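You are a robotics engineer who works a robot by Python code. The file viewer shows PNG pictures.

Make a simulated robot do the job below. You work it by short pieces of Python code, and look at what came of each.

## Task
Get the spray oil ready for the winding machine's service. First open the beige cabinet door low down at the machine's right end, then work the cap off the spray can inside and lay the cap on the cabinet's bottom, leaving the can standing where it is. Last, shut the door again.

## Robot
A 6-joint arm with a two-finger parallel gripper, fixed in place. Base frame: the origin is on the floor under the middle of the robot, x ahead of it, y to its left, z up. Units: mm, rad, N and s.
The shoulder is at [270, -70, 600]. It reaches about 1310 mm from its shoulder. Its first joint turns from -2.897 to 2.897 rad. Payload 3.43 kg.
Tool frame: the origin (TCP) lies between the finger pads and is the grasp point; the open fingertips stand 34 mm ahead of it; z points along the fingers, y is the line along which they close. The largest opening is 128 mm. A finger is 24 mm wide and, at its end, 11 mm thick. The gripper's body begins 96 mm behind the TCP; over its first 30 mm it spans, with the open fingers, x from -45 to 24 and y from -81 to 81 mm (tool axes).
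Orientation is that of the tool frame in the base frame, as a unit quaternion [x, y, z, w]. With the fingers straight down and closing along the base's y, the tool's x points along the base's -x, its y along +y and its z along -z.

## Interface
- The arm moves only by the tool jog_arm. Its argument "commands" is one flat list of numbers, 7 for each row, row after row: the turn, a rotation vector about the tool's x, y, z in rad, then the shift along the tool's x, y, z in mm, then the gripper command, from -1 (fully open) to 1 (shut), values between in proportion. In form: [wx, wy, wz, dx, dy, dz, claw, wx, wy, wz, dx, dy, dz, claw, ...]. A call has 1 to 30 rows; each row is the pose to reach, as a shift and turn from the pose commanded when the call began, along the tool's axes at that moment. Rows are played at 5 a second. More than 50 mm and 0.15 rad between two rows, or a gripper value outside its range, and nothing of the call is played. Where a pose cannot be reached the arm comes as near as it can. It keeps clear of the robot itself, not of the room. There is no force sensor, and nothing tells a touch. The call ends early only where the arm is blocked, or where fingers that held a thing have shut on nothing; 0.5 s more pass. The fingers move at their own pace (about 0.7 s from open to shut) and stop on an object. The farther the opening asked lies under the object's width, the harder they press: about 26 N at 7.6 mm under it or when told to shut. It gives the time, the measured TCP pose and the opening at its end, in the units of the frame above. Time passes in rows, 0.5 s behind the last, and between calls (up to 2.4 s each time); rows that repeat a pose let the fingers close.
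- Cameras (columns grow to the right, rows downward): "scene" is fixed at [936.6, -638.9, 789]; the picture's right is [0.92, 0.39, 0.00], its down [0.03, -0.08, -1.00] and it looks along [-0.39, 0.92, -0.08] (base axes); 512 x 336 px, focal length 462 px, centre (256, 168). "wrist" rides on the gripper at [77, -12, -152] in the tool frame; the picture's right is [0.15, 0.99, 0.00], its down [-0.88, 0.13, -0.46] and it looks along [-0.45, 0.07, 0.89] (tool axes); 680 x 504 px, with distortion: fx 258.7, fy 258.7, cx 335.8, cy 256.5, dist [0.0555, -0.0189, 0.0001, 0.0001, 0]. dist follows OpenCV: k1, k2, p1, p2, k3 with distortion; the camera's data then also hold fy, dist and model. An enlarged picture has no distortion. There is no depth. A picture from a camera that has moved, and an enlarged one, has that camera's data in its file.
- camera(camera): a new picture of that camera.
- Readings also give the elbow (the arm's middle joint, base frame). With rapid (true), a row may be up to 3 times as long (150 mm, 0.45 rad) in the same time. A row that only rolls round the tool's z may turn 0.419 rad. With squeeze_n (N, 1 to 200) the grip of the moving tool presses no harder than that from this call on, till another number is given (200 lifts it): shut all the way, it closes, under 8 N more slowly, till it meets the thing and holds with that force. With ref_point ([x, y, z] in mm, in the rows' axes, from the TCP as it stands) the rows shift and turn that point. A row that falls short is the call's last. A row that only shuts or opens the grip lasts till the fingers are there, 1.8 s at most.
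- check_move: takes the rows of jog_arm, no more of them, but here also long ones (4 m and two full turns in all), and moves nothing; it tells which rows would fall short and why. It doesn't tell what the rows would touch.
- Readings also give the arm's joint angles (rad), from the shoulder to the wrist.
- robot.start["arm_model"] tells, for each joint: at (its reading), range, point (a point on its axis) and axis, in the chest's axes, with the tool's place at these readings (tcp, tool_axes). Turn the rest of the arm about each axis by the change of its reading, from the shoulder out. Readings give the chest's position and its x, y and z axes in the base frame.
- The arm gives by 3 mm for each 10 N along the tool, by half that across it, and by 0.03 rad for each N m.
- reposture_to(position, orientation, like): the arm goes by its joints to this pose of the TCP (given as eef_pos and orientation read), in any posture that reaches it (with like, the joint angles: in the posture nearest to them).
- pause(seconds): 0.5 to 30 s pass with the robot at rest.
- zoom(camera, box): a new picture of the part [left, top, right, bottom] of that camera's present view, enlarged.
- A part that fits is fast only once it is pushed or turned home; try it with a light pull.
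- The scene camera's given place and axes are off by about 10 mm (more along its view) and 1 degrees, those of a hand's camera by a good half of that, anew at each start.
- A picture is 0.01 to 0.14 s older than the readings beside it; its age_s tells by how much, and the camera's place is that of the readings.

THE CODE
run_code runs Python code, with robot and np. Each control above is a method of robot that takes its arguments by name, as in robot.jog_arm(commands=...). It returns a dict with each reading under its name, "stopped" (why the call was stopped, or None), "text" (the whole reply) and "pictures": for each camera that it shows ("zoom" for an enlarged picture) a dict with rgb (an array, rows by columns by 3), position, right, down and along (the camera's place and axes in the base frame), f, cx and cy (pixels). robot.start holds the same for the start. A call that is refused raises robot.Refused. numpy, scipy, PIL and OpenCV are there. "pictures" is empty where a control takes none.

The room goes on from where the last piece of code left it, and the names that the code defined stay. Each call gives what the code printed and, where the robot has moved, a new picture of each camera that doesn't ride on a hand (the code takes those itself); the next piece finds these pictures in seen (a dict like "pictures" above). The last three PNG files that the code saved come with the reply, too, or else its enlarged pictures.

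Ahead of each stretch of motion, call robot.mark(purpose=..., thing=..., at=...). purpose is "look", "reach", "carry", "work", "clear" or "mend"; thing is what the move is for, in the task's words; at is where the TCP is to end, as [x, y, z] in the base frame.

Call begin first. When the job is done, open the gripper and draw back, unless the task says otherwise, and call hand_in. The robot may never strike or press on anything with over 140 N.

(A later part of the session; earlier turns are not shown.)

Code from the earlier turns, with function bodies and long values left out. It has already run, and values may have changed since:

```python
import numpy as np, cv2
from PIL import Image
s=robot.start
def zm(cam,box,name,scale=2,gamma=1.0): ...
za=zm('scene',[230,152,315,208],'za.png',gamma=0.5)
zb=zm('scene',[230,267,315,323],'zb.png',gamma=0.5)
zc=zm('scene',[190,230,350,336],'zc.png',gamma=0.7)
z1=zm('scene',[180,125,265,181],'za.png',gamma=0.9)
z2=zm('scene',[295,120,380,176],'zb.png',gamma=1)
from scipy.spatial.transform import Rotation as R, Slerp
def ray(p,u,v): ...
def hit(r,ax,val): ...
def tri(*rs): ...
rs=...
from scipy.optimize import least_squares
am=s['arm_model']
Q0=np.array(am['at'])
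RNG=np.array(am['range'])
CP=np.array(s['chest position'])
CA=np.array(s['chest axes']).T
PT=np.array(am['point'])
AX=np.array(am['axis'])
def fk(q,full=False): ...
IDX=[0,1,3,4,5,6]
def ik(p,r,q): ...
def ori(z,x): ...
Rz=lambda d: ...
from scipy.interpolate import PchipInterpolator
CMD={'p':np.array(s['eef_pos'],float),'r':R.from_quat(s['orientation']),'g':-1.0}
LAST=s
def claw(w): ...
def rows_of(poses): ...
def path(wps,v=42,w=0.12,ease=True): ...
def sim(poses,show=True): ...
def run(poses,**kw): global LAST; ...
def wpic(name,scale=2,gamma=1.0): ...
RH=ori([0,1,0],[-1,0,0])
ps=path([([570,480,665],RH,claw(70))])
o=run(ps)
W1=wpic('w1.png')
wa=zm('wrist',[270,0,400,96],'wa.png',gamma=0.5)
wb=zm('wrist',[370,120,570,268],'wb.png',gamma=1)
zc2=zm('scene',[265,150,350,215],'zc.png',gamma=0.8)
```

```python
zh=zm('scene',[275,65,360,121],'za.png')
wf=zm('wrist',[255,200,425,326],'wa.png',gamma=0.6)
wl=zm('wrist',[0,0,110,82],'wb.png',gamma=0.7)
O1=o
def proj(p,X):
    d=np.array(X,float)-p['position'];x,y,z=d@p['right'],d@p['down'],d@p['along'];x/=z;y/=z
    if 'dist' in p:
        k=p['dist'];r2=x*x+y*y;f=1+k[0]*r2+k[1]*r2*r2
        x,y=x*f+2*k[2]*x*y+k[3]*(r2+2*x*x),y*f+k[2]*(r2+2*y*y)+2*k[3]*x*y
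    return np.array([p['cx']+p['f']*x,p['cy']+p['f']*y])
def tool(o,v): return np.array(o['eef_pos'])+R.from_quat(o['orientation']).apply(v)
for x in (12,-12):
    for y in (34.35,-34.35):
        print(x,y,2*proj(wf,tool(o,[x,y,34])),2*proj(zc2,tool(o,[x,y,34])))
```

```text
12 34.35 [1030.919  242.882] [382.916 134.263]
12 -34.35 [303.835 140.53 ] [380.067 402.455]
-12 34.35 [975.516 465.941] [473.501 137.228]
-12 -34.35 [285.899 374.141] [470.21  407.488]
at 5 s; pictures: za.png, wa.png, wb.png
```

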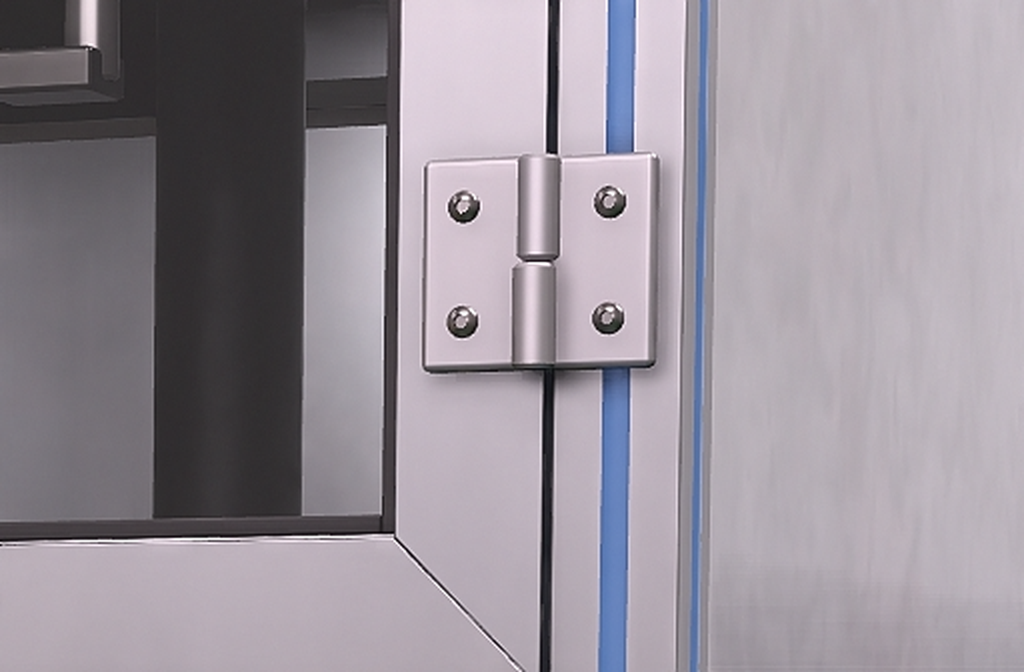

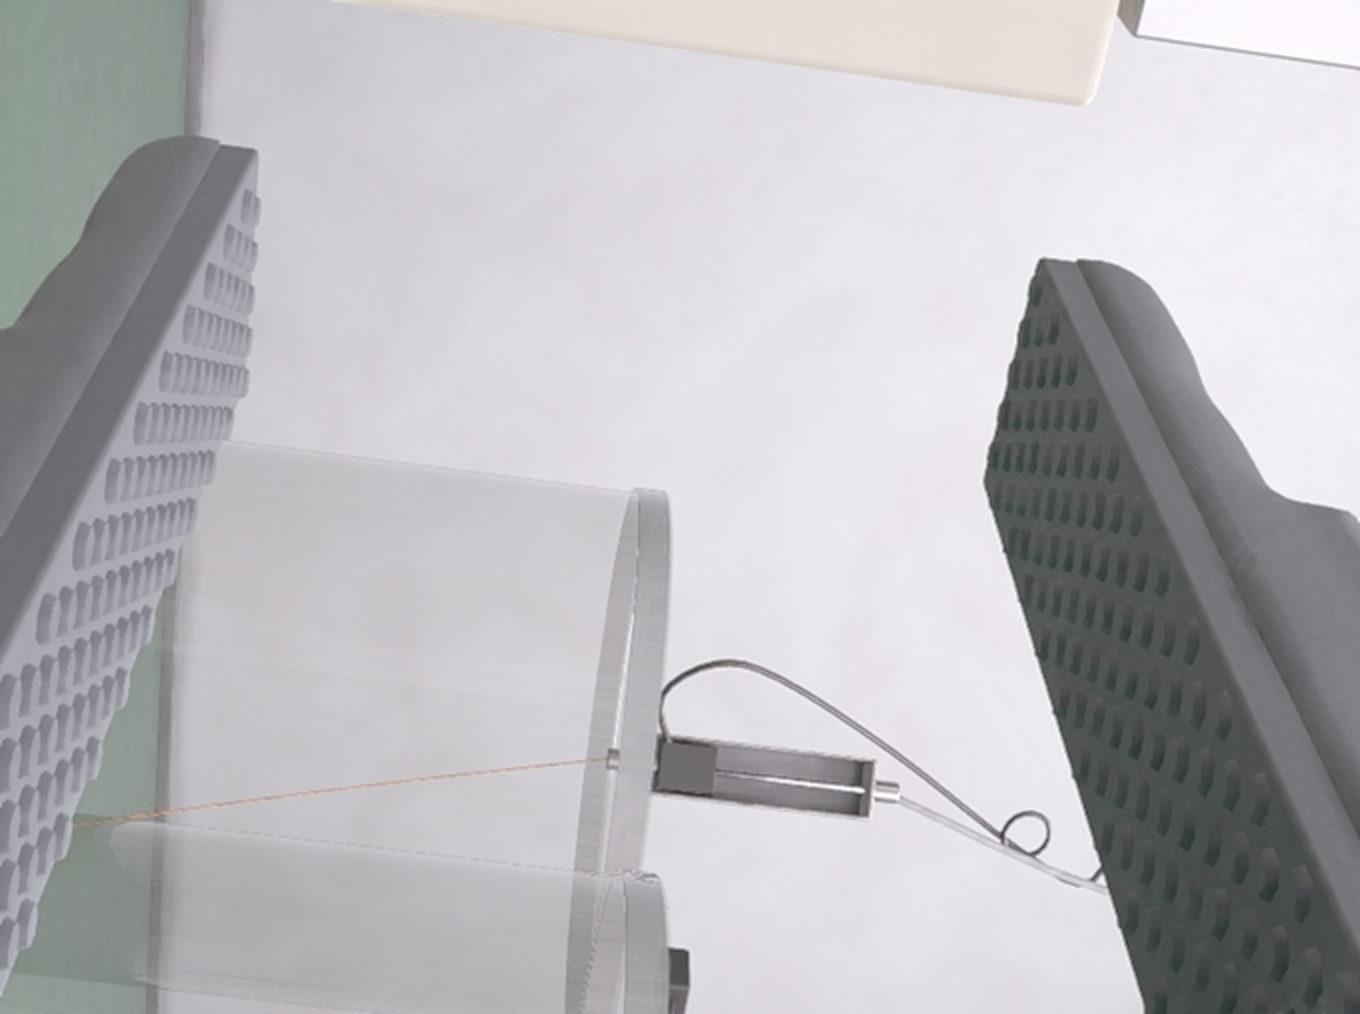

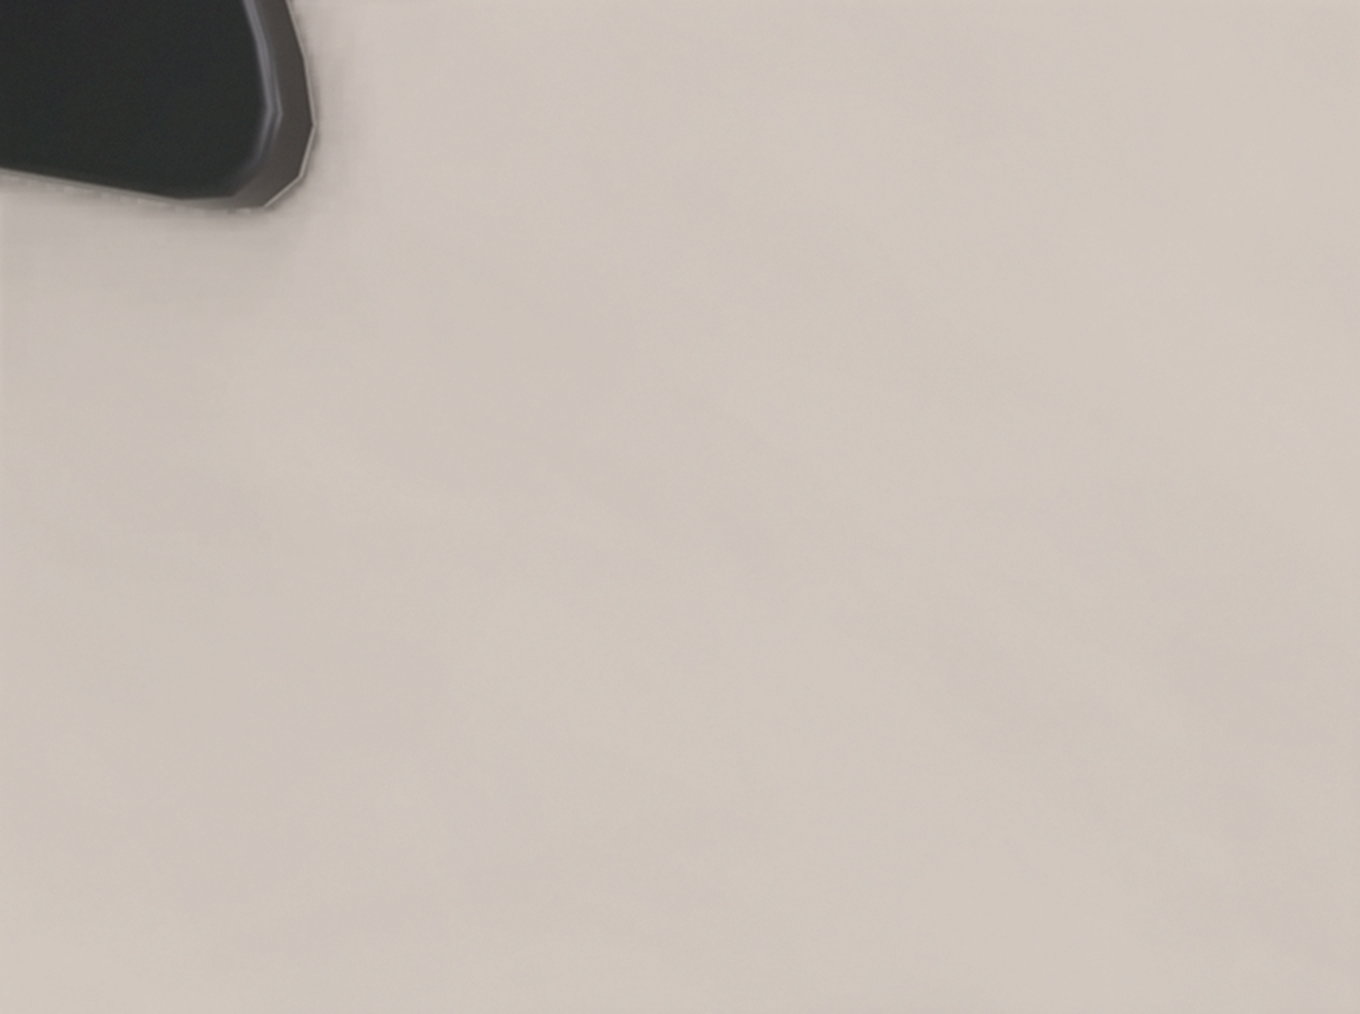

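```python
OBS=[]  # (cam, pic, u, v, name or ('tool',o,(sx,sy)), sigma px)
def meta(p): return {a:b for a,b in p.items() if a!='rgb'}
def ob(cam,pic,u,v,name,sig=1.5,sc=2): OBS.append((cam,meta(pic),u/sc,v/sc,name,sig))
for n,a,b in [('TR',(z2,497,291),(wb,158,631)),('h1RB',(za,608,352),(wa,590,542)),('h1RT',(za,610,222),(wa,928,597)),('h1in',(za,584,264),(wa,818,490)),
  ('mitre',(z2,305,30),(wb,541,455)),('postL',(z2,305,273),(wb,238,408)),('postR',(z2,435,274),(wb,199,572)),('glass',(zh,396,537),(wb,806,283)),
  ('s1',(zh,461,321),(wb,1043,432)),('s2',(zh,463,207),(wb,1181,454)),('s3',(zh,607,319),(wb,952,609)),('s4',(zh,609,202),(wb,1084,629)),('pl2',(zb,657,162),(wl,305,178))]:
    sg=5 if n=='pl2' else 1.5
    ob('s',*a,n,sg);ob('w',*b,n,sg)
ob('w',wf,1042,259,('tool',O1,(1,1)));ob('w',wf,986,483,('tool',O1,(-1,1)));ob('w',wf,257,150,('tool',O1,(1,-1)));ob('w',wf,243,394,('tool',O1,(-1,-1)),3)
ob('s',zc2,556,158,('tool',O1,(-1,1)),2);ob('s',zc2,551,437,('tool',O1,(-1,-1)),2)
CAL=np.zeros(15)
def corr(p,cam,c=None):
    c=CAL if c is None else c
    c=c[:6] if cam=='s' else c[6:12]
    M=R.from_matrix(np.c_[p['right'],p['down'],p['along']]).as_matrix()
    M2=M@R.from_rotvec(c[3:]).as_matrix()
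    q=dict(p);q.update(position=p['position']+M@c[:3],right=M2[:,0],down=M2[:,1],along=M2[:,2]);return q
PTS={}
def ba(extra=None,show=True):
    global CAL
    names=sorted({o[4] for o in OBS if isinstance(o[4],str)})
    x0=np.r_[CAL,np.concatenate([PTS[n] if n in PTS else tri(*[ray(corr(o[1],o[0]),o[2],o[3]) for o in OBS if o[4]==n])[0] for n in names])]
    pri=np.array([10,10,20,.015,.015,.015,5,5,9,.009,.009,.009,0.7,0.4,0.7])
    def f(x):
        c=x[:15];P=dict(zip(names,x[15:].reshape(-1,3)));r=[]
        for cam,p,u,v,n,sg in OBS:
            if isinstance(n,str): X=P[n]
            else: X=tool(n[1],[n[2][0]*(12+c[13]),n[2][1]*(n[1]['grip_width']/2+1+c[12]),34+c[14]])
            r+=list((proj(corr(p,cam,c),X)-[u,v])/sg)
        r+=list(c/pri)
        if extra: r+=list(extra(P))
        return np.array(r)
    o=least_squares(f,x0,x_scale='jac');CAL=o.x[:15];sd=np.sqrt(np.diag(np.linalg.inv(o.jac.T@o.jac)))
    PTS.update(dict(zip(names,o.x[15:].reshape(-1,3))))
    print('cost',o.cost,'cal',CAL,'\nsd',sd[:15])
    if show:
        for i,n in enumerate(names): print(n,PTS[n].round(1),sd[15+3*i:18+3*i].round(1))
    rr=o.fun[:2*len(OBS)].reshape(-1,2)
    for a,b in zip(OBS,rr):
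        if np.abs(b).max()>2.5: print('  big',a[0],a[4] if isinstance(a[4],str) else a[4][2],b)
ba(lambda P:[(P['s1'][1]-P['s3'][1])/1,(P['s2'][1]-P['s4'][1])/1,(P['s1'][1]-P['s2'][1])/.5,(P['TR'][1]-P['pl2'][1])/3,(P['glass'][1]-P['postL'][1])/2,(P['h1RB'][1]-P['h1RT'][1])/.5,(P['h1RB'][1]-P['h1in'][1])/.5])
```

```text
cost 6.701587205382916 cal [-4.249  0.923 -3.22   0.006 -0.014 -0.003  1.588 -3.131  7.559 -0.007
 -0.     0.003  0.224 -0.182 -0.056] 
sd [ 8.094  6.684 15.247  0.005  0.006  0.005  1.133  1.378  2.594  0.007
  0.006  0.004  0.463  0.213  0.697]
TR [599.2 705.4 753.4] [1.4 4.1 1.6]
glass [512.8 698.9 856.6] [1.6 4.  2.8]
h1RB [435.4 675.3 638.8] [2.2 5.3 1. ]
h1RT [435.1 675.3 672.2] [2.2 5.3 0.9]
h1in [428.2 675.4 660.3] [2.3 5.3 0.9]
mitre [551.3 699.1 818. ] [1.4 4.1 2.3]
pl2 [442.3 703.9 318.8] [2.7 4.6 5.6]
postL [551.3 700.9 757.1] [1.3 4.  1.6]
postR [584.5 701.8 757.6] [1.3 4.2 1.6]
s1 [531.7 691.2 908.6] [1.6 4.  3.3]
s2 [531.9 691.1 936.8] [1.7 4.  3.7]
s3 [568.  691.7 907.6] [1.6 4.  3.3]
s4 [568.2 691.6 935.9] [1.7 4.  3.7]
at 5 s; pictures: none, as the robot has not moved
```

```python
def sray(p,u,v,sc=2): return ray(corr(p,'s'),u/sc,v/sc)
def wray(p,u,v,sc=2): return ray(corr(p,'w'),u/sc,v/sc)
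print(hit(sray(za,325,338),1,675.3),hit(sray(z1,331,212),1,705),hit(sray(zc,119,574),1,705),hit(sray(za,633,346),0,435.4))
RG=Rz(3)*RH
ps=path([([450,545,653],Rz(2.5)*RH,claw(56)),([403,595,650],RG,claw(52))])
sim(ps);c=robot.check_move(commands=rows_of(ps))['text'];print(c)
if 'every row' in c:
    robot.mark(purpose='reach',thing='beige cabinet door handle',at=[403,595,650])
    O2=run(ps)
    W2=wpic('w1.png')
    w2a=zm('wrist',[230,110,450,273],'wa.png',gamma=0.5)
```

```text
[356.05  675.3   638.713] [162.118 705.    753.551] [159.761 705.    140.982] [435.4   692.481 638.438]
[550. 487. 663.] [-0.828  0.357  0.     2.513  2.374  1.374 -1.384] True elb [ 434.  108. 1120.] wr [552. 236. 663.]
[512. 504. 659.] [-0.92   0.359  0.     2.533  2.456  1.376 -1.414] True elb [ 417.  123. 1120.] wr [517. 253. 659.]
[477. 526. 655.] [-1.014  0.367  0.     2.535  2.538  1.372 -1.436] True elb [ 401.  139. 1118.] wr [485. 275. 655.]
[445. 549. 653.] [-1.104  0.378  0.     2.522  2.618  1.361 -1.451] True elb [ 384.  155. 1115.] wr [456. 298. 653.]
[416. 579. 651.] [-1.192  0.395  0.     2.49   2.701  1.338 -1.462] True elb [ 367.  173. 1111.] wr [429. 328. 651.]
[403. 595. 650.] [-1.232  0.406  0.     2.467  2.738  1.323 -1.466] True elb [ 359.  181. 1108.] wr [416. 344. 650.]
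every row is in reach
clock: 7.1
eef_pos: [403.6, 595.4, 656.5]
orientation: [-0.018, 0.707, 0.706, -0.019]
grip_width: 52.3
joint angles: [-1.232, 0.387, 0.0, 2.468, 2.737, 1.306, -1.461]
elbow: [355.6, 170.8, 1112.2]
joints allow a turn about the tool's z of: [4.363, -1.396]
chest position: [270.1, 1.4, 598.7]
chest axes: [[1.0, -0.0001, -0.0013], [0.0001, 1.0, -0.001], [0.0013, 0.001, 1.0]]
stopped None err [0.6 0.4 6.5] [-0.001  0.001 -0.   ]
at 7 s; pictures: scene, w1.png, wa.png
```

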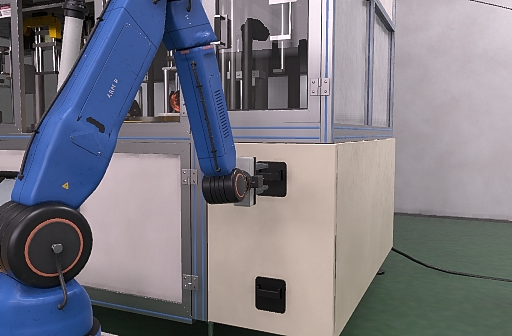

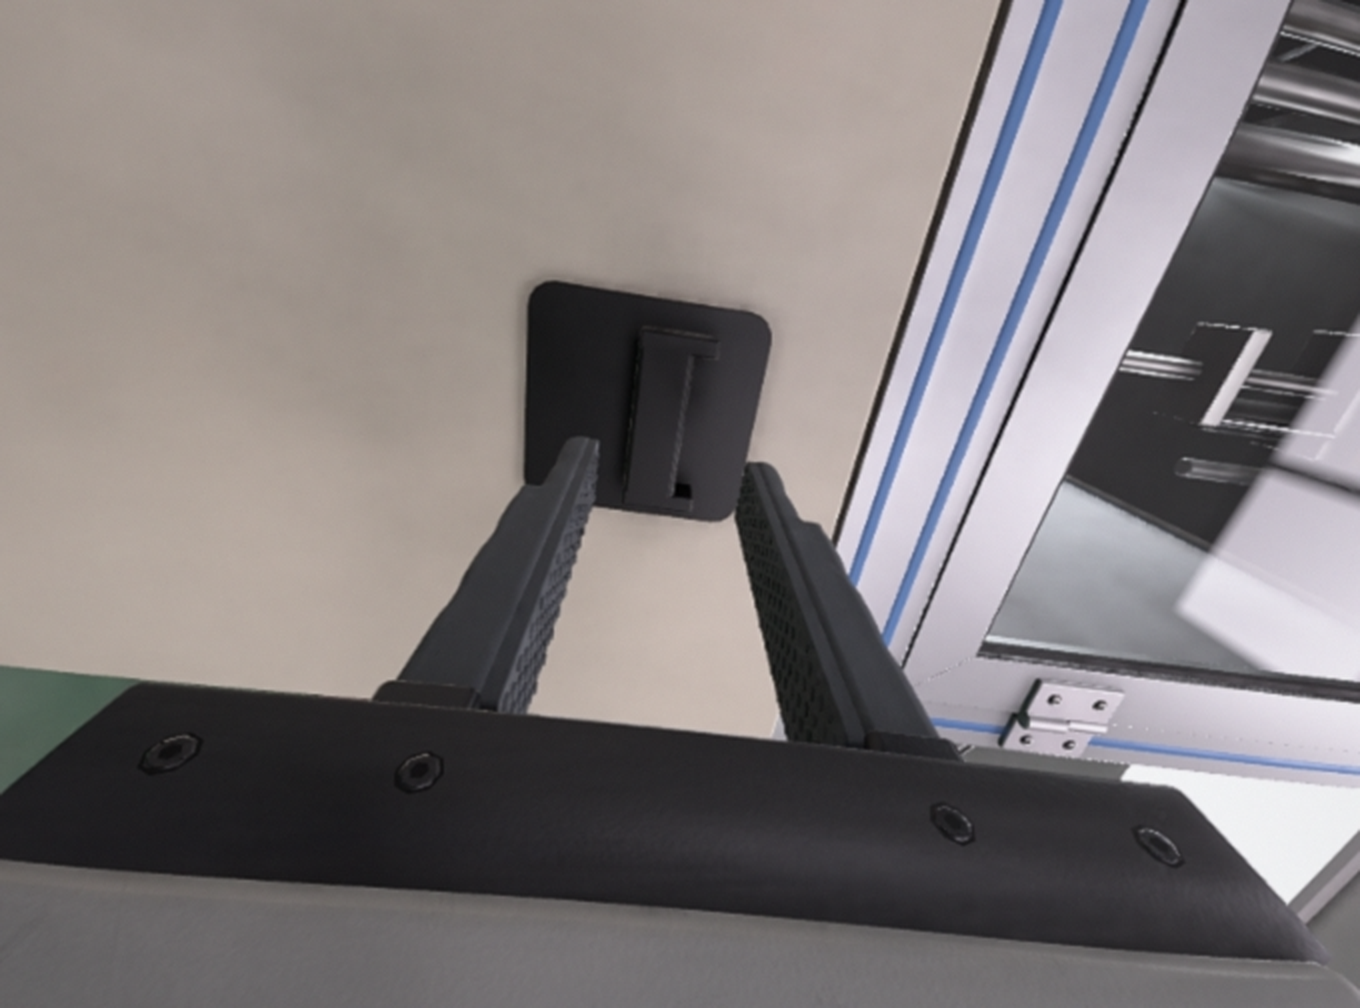

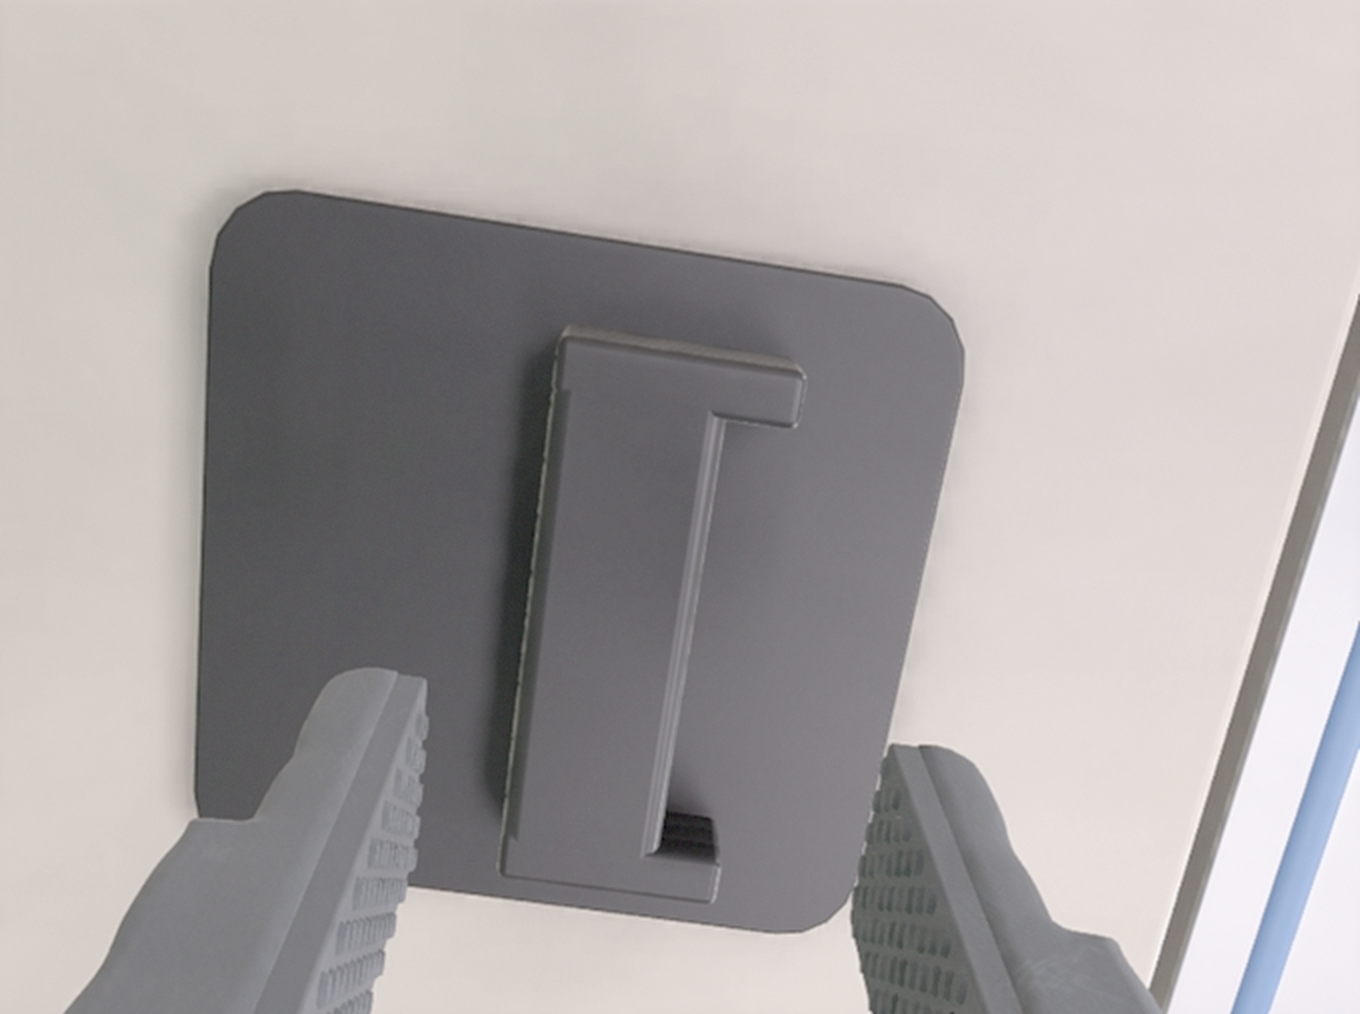

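```python
w2b=zm('wrist',[470,305,590,394],'wb.png')
z2f=zm('scene',[225,150,310,210],'za.png',gamma=0.6)
c=robot.camera(camera='wrist');print(c['text'],meta(c['pictures']['wrist']),meta(w2a))
```

```text
taken {'position': array([334.3, 439.6, 644.1]), 'right': array([-0.145, -0.005,  0.989]), 'down': array([ 0.903, -0.409,  0.13 ]), 'along': array([0.404, 0.912, 0.064]), 'f': 258.7, 'cx': 335.8, 'cy': 256.5, 'fy': 258.7, 'dist': array([ 0.056, -0.019,  0.   ,  0.   ,  0.   ]), 'model': 'radial', 'age_s': 0.025} {'position': array([334.3, 439.6, 644.1]), 'right': array([-0.145, -0.005,  0.989]), 'down': array([ 0.903, -0.409,  0.13 ]), 'along': array([0.404, 0.912, 0.064]), 'f': 807.3, 'cx': 327.2, 'cy': 452.8, 'age_s': 0.025}
at 7 s; pictures: wb.png, za.png
```

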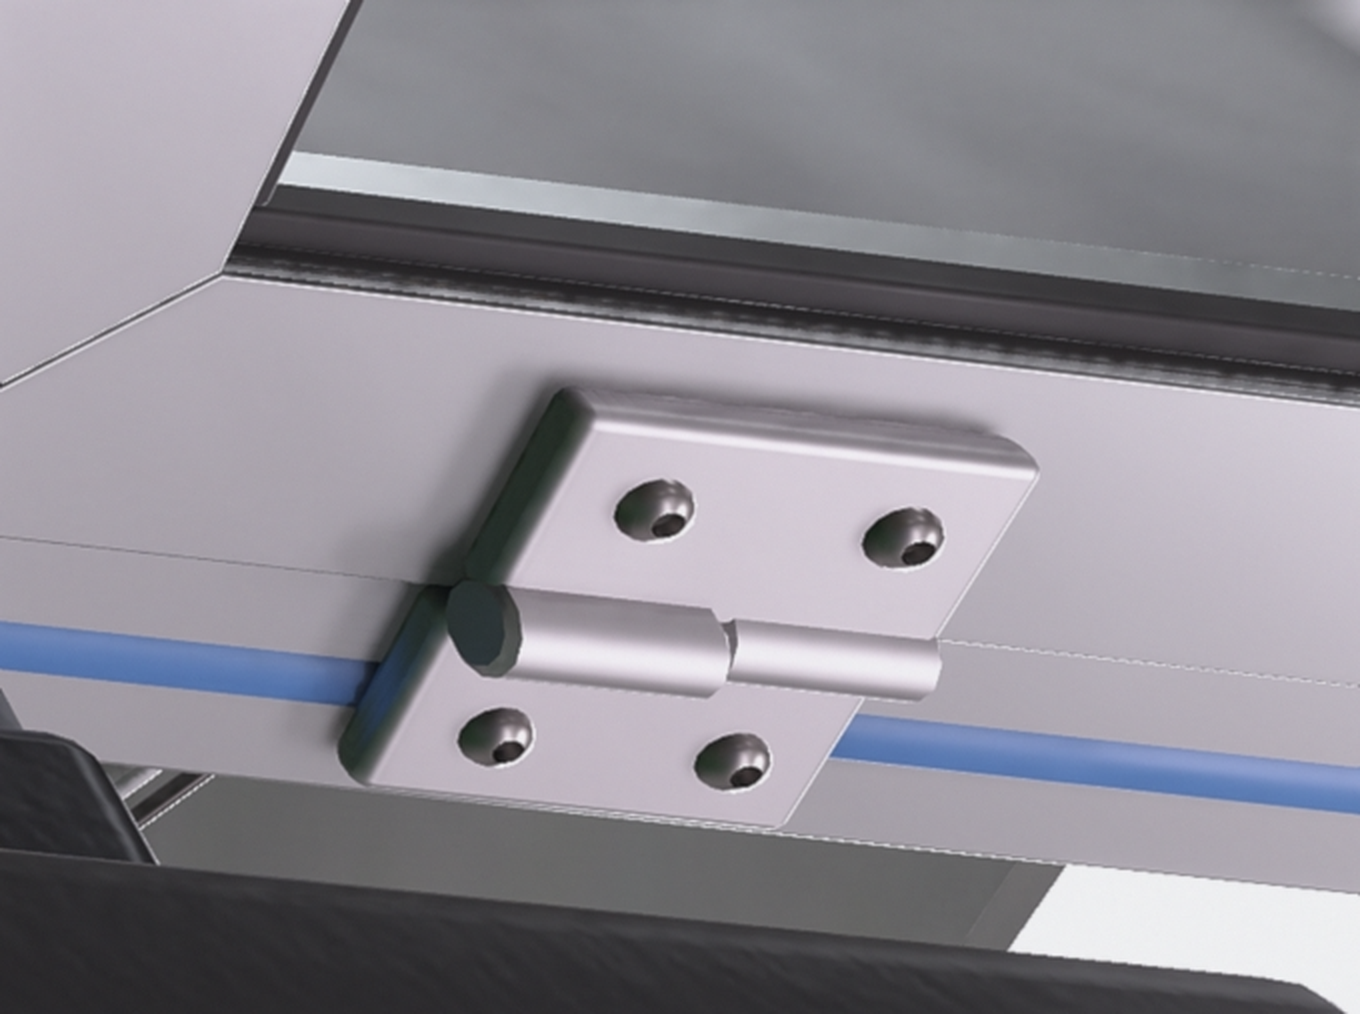

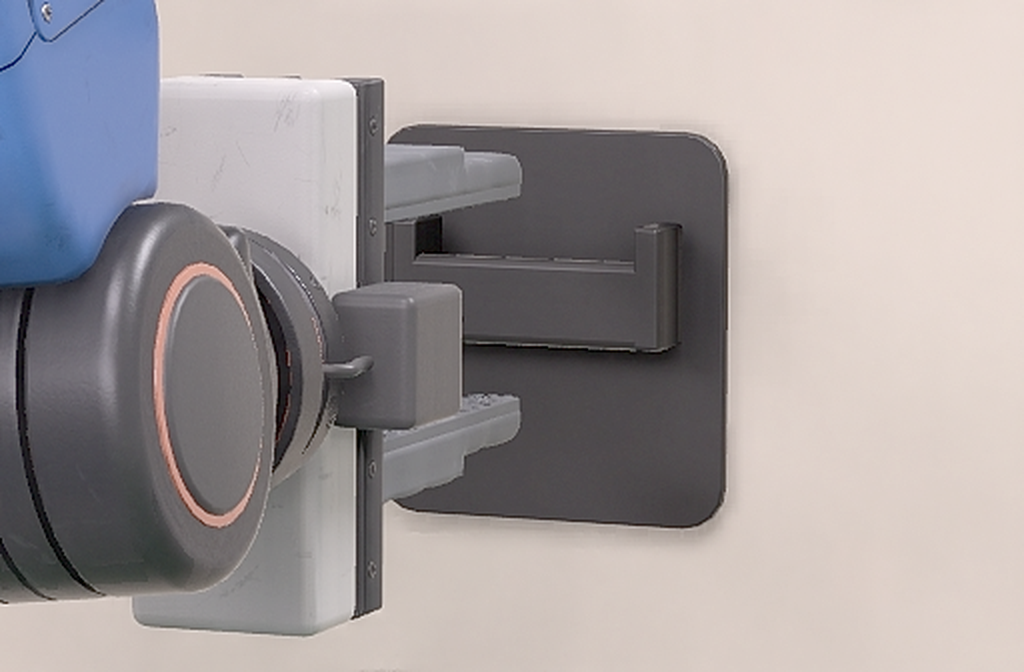

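```python
for n,u,v in [('s1',668,524),('s2',917,552),('s3',508,751),('s4',745,776),('glass',222,273)]: ob('w',w2b,u,v,n,2.5)
for n,u,v in [('h1RB',501,875),('h1RT',715,902),('h1in',647,853),('h1LB',561,338),('h1LT',805,372)]: ob('w',w2a,u,v,n)
ob('s',za,325,338,'h1LB');ob('s',za,325,211,'h1LT')
ob('w',w2a,891,744,('tool',O2,(1,1)));ob('w',w2a,426,680,('tool',O2,(1,-1)))
ob('s',z2f,521,194,('tool',O2,(-1,1)),2);ob('s',z2f,520,397,('tool',O2,(-1,-1)),2)
# plate corner vertices
ob('w',w2a,832,917,'plTR',3);ob('w',wa,1097,770,'plTR',3);ob('s',za,672,131,'plTR',3)
EX=lambda P:[(P['s1'][1]-P['s3'][1])/1,(P['s2'][1]-P['s4'][1])/1,(P['s1'][1]-P['s2'][1])/.5,(P['TR'][1]-P['pl2'][1])/3,(P['glass'][1]-P['postL'][1])/2,(P['h1RB'][1]-P['h1RT'][1])/.5,(P['h1RB'][1]-P['h1in'][1])/.5]
ba(EX)
print('post base',hit(wray(w2a,712,818),0,PTS['h1in'][0]),hit(wray(wa,908,632),0,PTS['h1RT'][0]),hit(sray(za,633,346),0,PTS['h1RB'][0]))
yb=PTS['h1RB'][1]
print('bar top/bot',hit(wray(w2a,693,630),1,yb+3),hit(wray(w2a,527,615),1,yb+3))
```

```text
cost 21.053307558501604 cal [-0.554 -1.587 10.456  0.003 -0.016 -0.004  2.417 -2.757  8.576 -0.004
 -0.003  0.     0.079 -0.47  -0.093] 
sd [5.73  5.653 3.435 0.004 0.004 0.005 1.021 0.609 1.319 0.003 0.005 0.001
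 0.221 0.157 0.697]
TR [597.9 703.2 752. ] [0.8 2.2 1. ]
glass [512.3 696.7 853.9] [0.9 1.8 0.8]
h1LB [356.3 676.4 637.7] [0.5 2.3 0.4]
h1LT [355.9 676.9 670.8] [0.5 2.2 0.4]
h1RB [435.2 676.2 638.1] [0.5 1.3 0.4]
h1RT [434.9 676.2 671.5] [0.5 1.4 0.4]
h1in [428.1 676.2 659.7] [0.5 1.4 0.4]
mitre [550.4 697.2 816. ] [0.9 2.3 1. ]
pl2 [442.9 700.6 320.6] [1.6 3.1 3.1]
plTR [443.6 696.4 693.2] [0.7 2.3 0.7]
postL [550.5 698.8 755.7] [0.8 2.1 0.9]
postR [583.4 699.8 756.3] [0.8 2.3 1. ]
s1 [531.1 688.7 905.5] [1.  2.  0.8]
s2 [531.2 688.7 933.2] [1.1 2.  0.9]
s3 [566.6 690.  904.5] [1.1 2.  0.9]
s4 [566.7 690.2 932.5] [1.1 2.1 1. ]
post base [428.108 694.513 670.265] [434.876 694.584 670.946] [435.179 692.822 637.843]
bar top/bot [393.753 679.22  661.431] [394.998 679.22  637.27 ]
at 7 s; pictures: none, as the robot has not moved
```

```python
robot.mark(purpose='reach',thing='beige cabinet door handle',at=[397,655,649.5])
ps=path([([397,654,647],RG,claw(48))],v=25)
O3=run(ps)
w3a=zm('wrist',[230,130,450,293],'wa.png',gamma=0.5)
z3f=zm('scene',[225,150,310,210],'za.png',gamma=0.6)
print(fk(O3['joint angles'])[0],fk(O2['joint angles'])[0])
```

```text
clock: 8.3
eef_pos: [397.2, 654.7, 650.6]
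orientation: [-0.018, 0.708, 0.705, -0.019]
grip_width: 49.1
joint angles: [-1.283, 0.443, 0.0, 2.353, 2.782, 1.244, -1.45]
elbow: [351.2, 203.7, 1098.2]
joints allow a turn about the tool's z of: [4.363, -1.571]
chest position: [270.1, 1.5, 598.7]
chest axes: [[1.0, -0.0001, -0.0013], [0.0001, 1.0, -0.0011], [0.0013, 0.0011, 1.0]]
stopped None err [0.2 0.7 3.6] [-0.004  0.001 -0.   ]
[397.117 653.148 653.903] [403.086 593.685 658.039]
at 8 s; pictures: scene, wa.png, za.png
```

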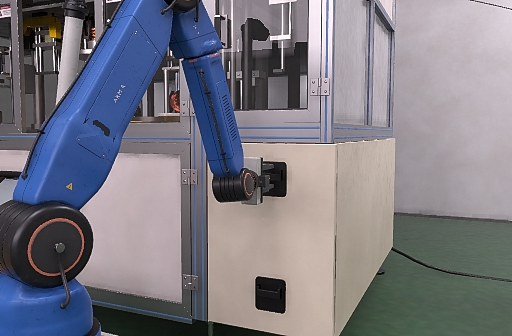

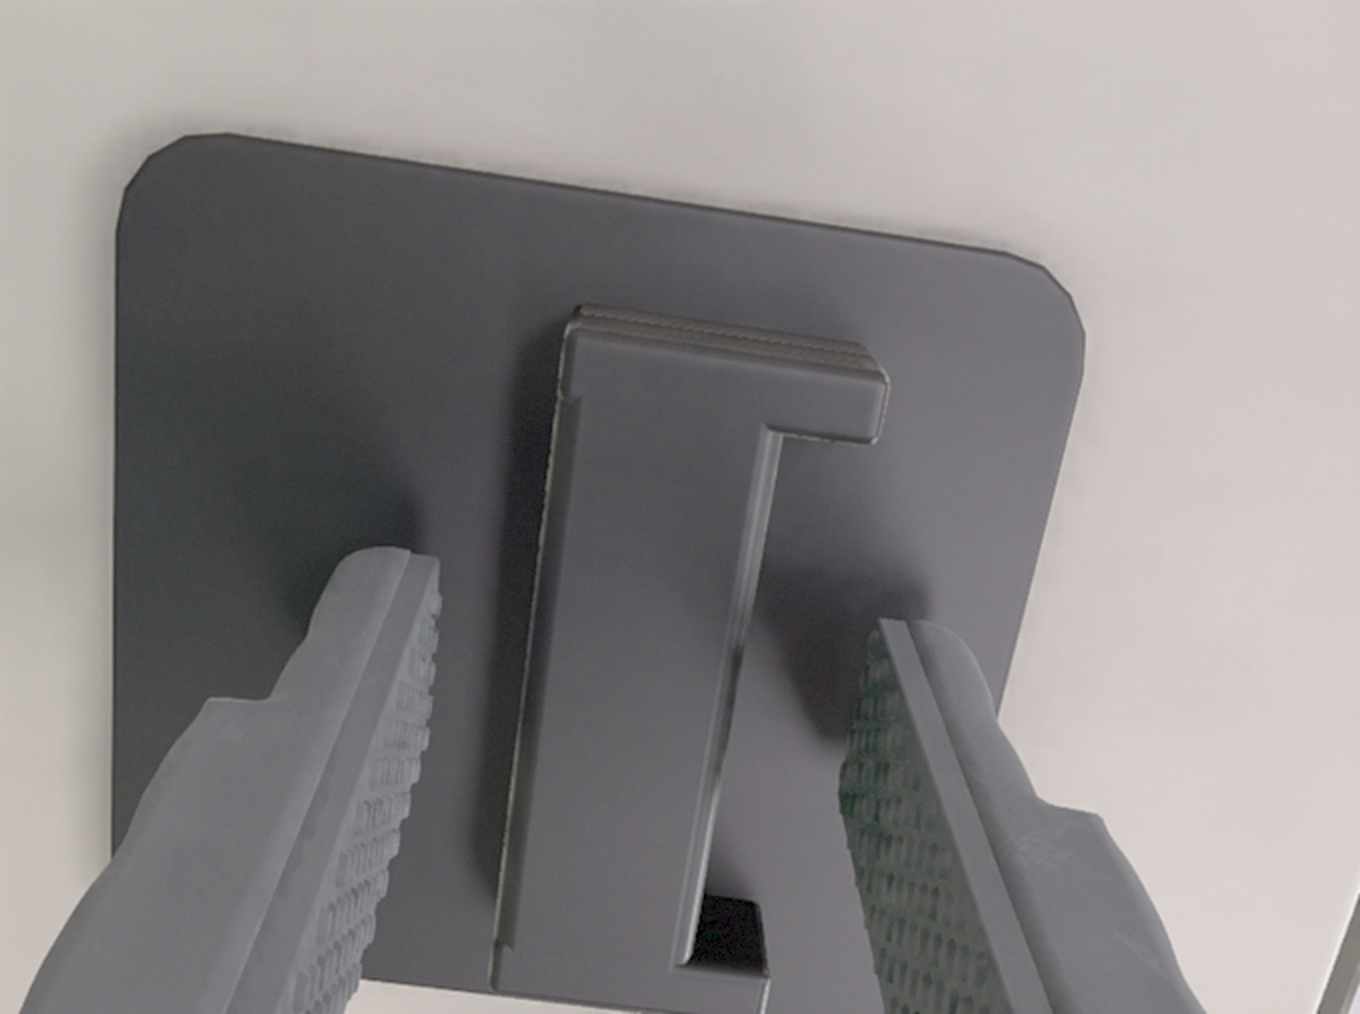

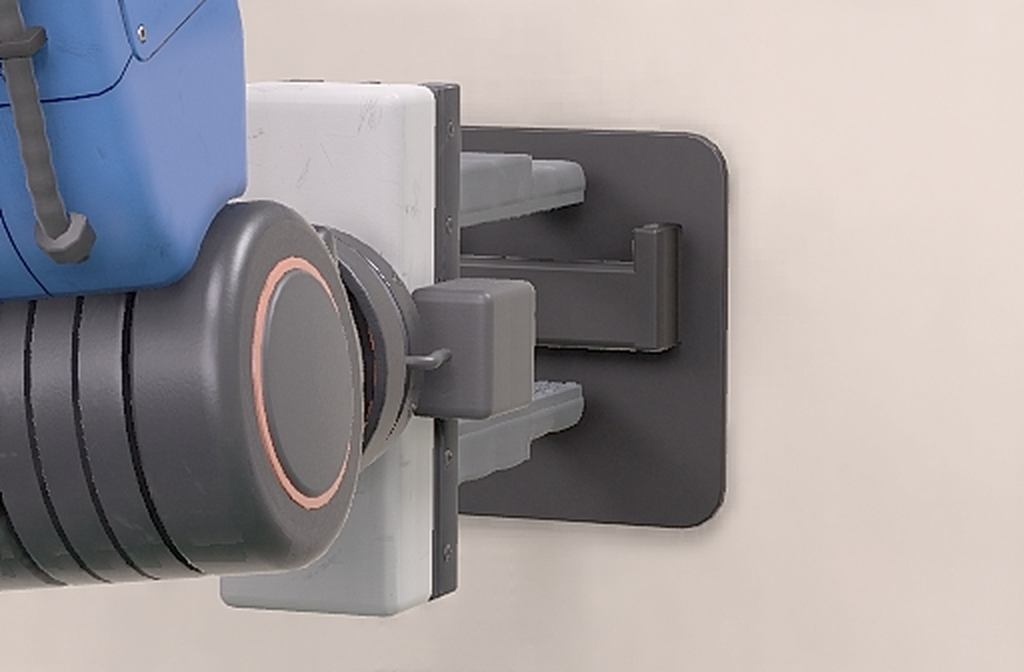

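```python
robot.mark(purpose='work',thing='beige cabinet door',at=[398,630,649.5])
p0=np.array([397,655,647.])
ps=[(p0,RG,claw(36)),(p0,RG,1.0)]+[(p0+[0,-d,0],RG,1.0) for d in (3,9,17,25)]
O4=run(ps)
W4=wpic('w1.png')
z4a=zm('scene',[180,125,265,181],'za.png')
z4b=zm('scene',[295,120,380,176],'zb.png')
```

```text
clock: 10.1
eef_pos: [400.8, 631.4, 649.1]
orientation: [-0.017, 0.709, 0.705, -0.016]
grip_width: 24.0
joint angles: [-1.267, 0.426, 0.0, 2.4, 2.775, 1.269, -1.461]
elbow: [353.0, 193.9, 1103.0]
joints allow a turn about the tool's z of: [4.363, -1.396]
chest position: [270.5, 1.6, 598.6]
chest axes: [[1.0, -0.0002, -0.0017], [0.0002, 1.0, -0.0014], [0.0017, 0.0014, 1.0]]
stopped None err [3.8 1.4 2.1] [-0.006 -0.002 -0.006]
at 10 s; pictures: scene, w1.png, za.png, zb.png
```

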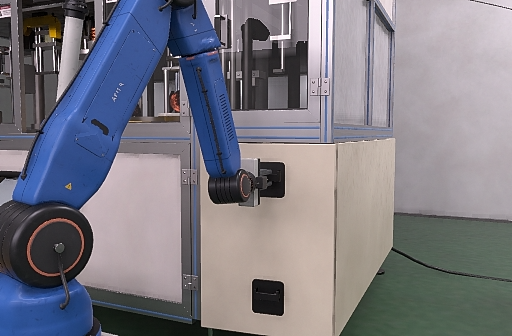

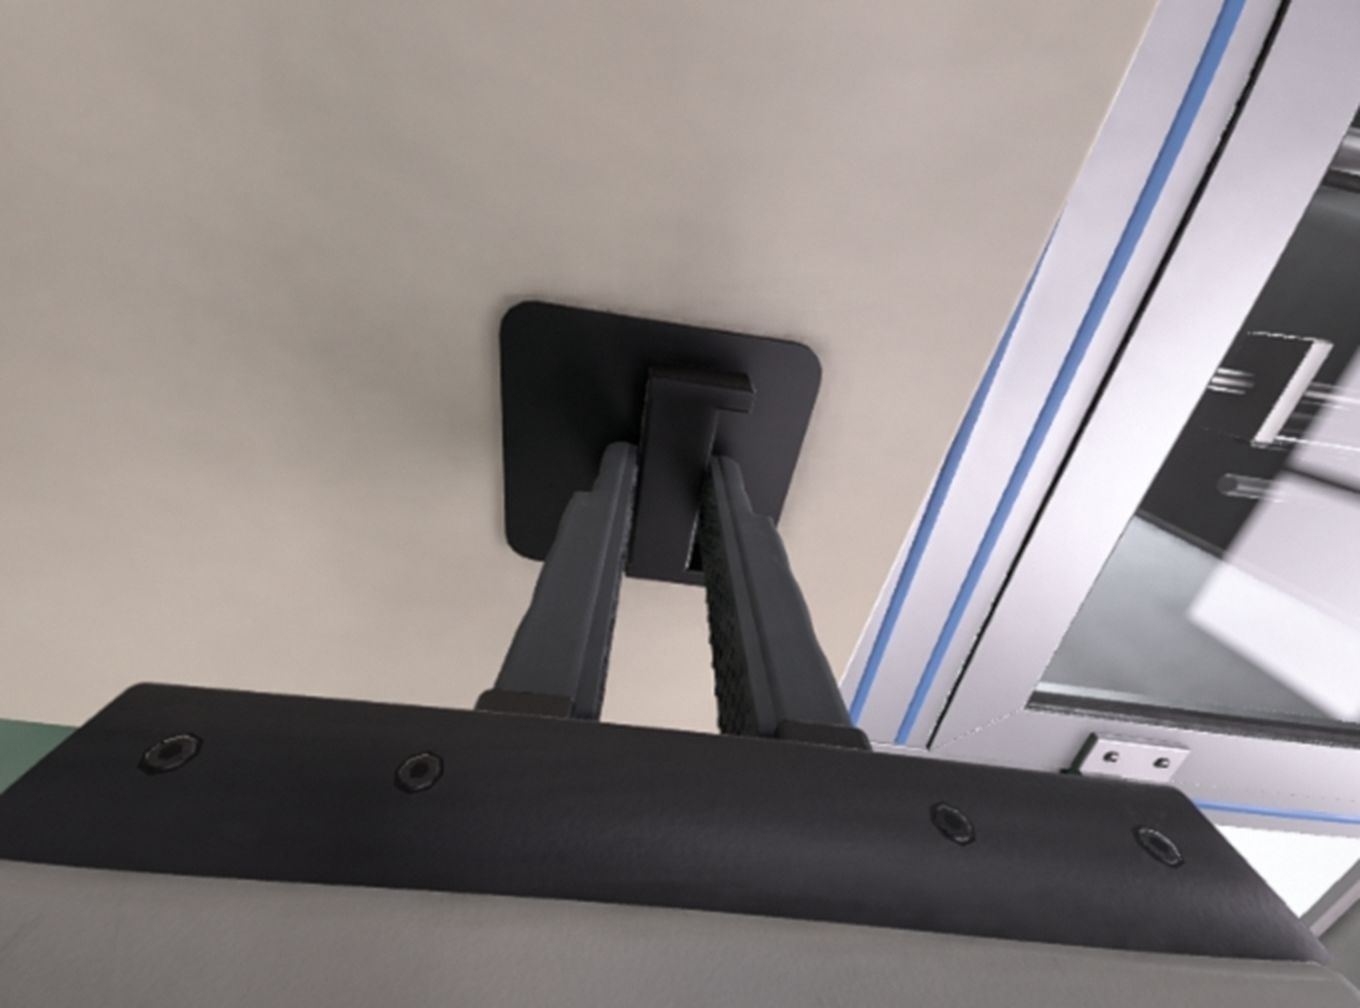

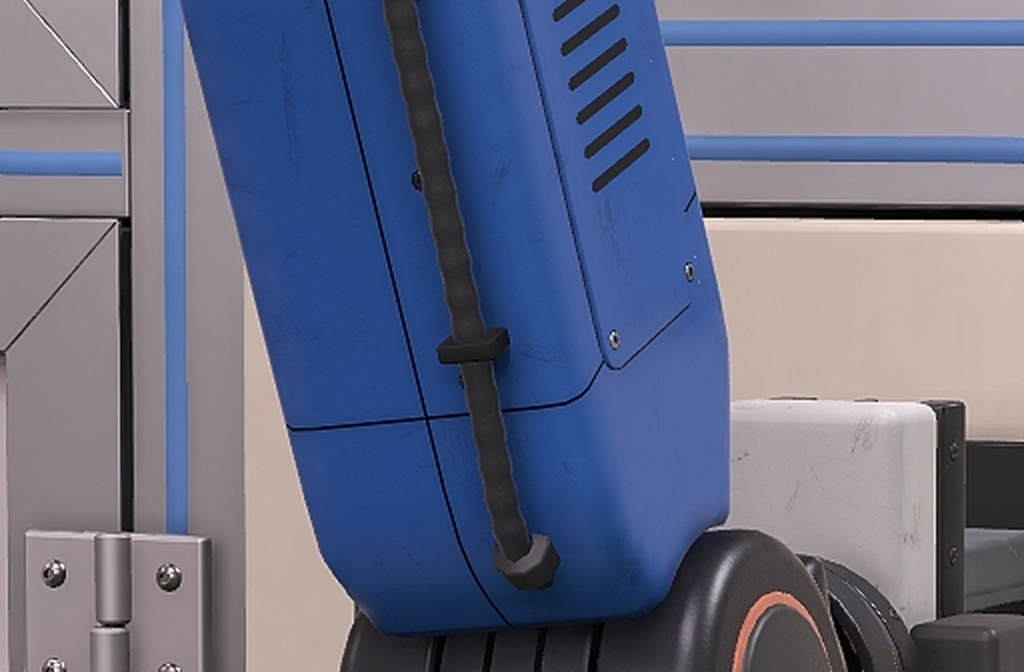

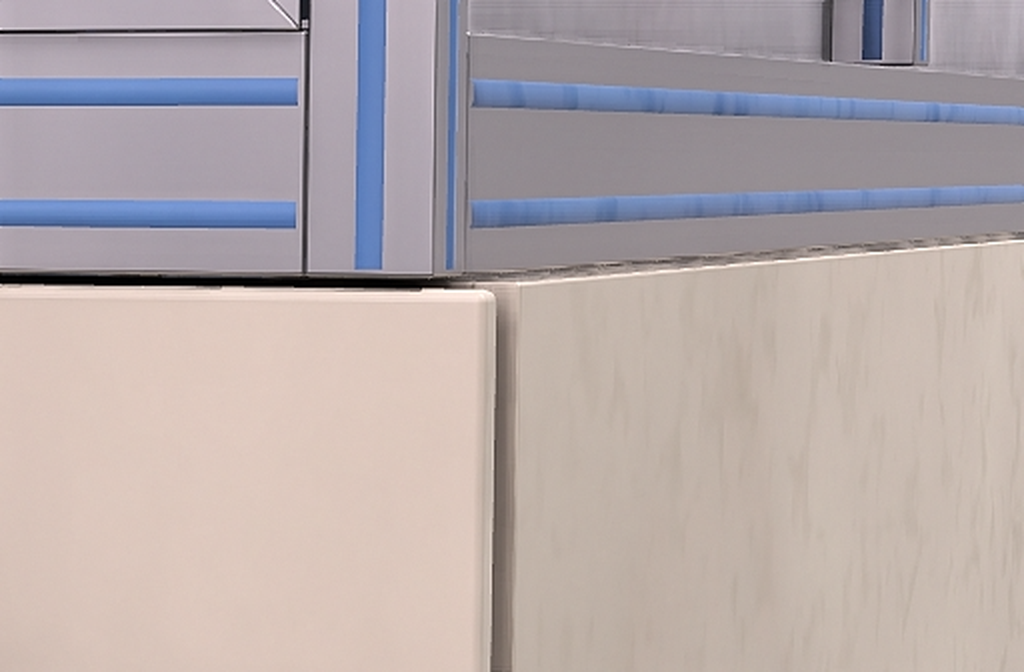

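```python
z4c=zm('scene',[230,267,315,323],'za.png',gamma=0.5)
z4d=zm('scene',[170,280,255,336],'zb.png',gamma=0.8)
w4a=zm('wrist',[230,130,450,293],'wa.png',gamma=0.5)
for nm,z in (('shut',z2),('now',z4b)):
    print(nm,z['rgb'][170:190,236:262].mean(axis=(0,2)).round())
```

```text
shut [196. 197. 197. 196. 190. 185. 181. 175. 170. 172. 173. 173. 175. 175.
 175. 186. 122.  93. 107. 108. 114. 111. 142. 177. 180. 180.]
now [204. 206. 201. 194. 189. 185. 176. 172. 180. 180. 183. 180.  81.  98.
 101. 105. 108. 120. 132. 138. 150. 147. 179. 176. 185. 184.]
at 10 s; pictures: za.png, zb.png, wa.png
```

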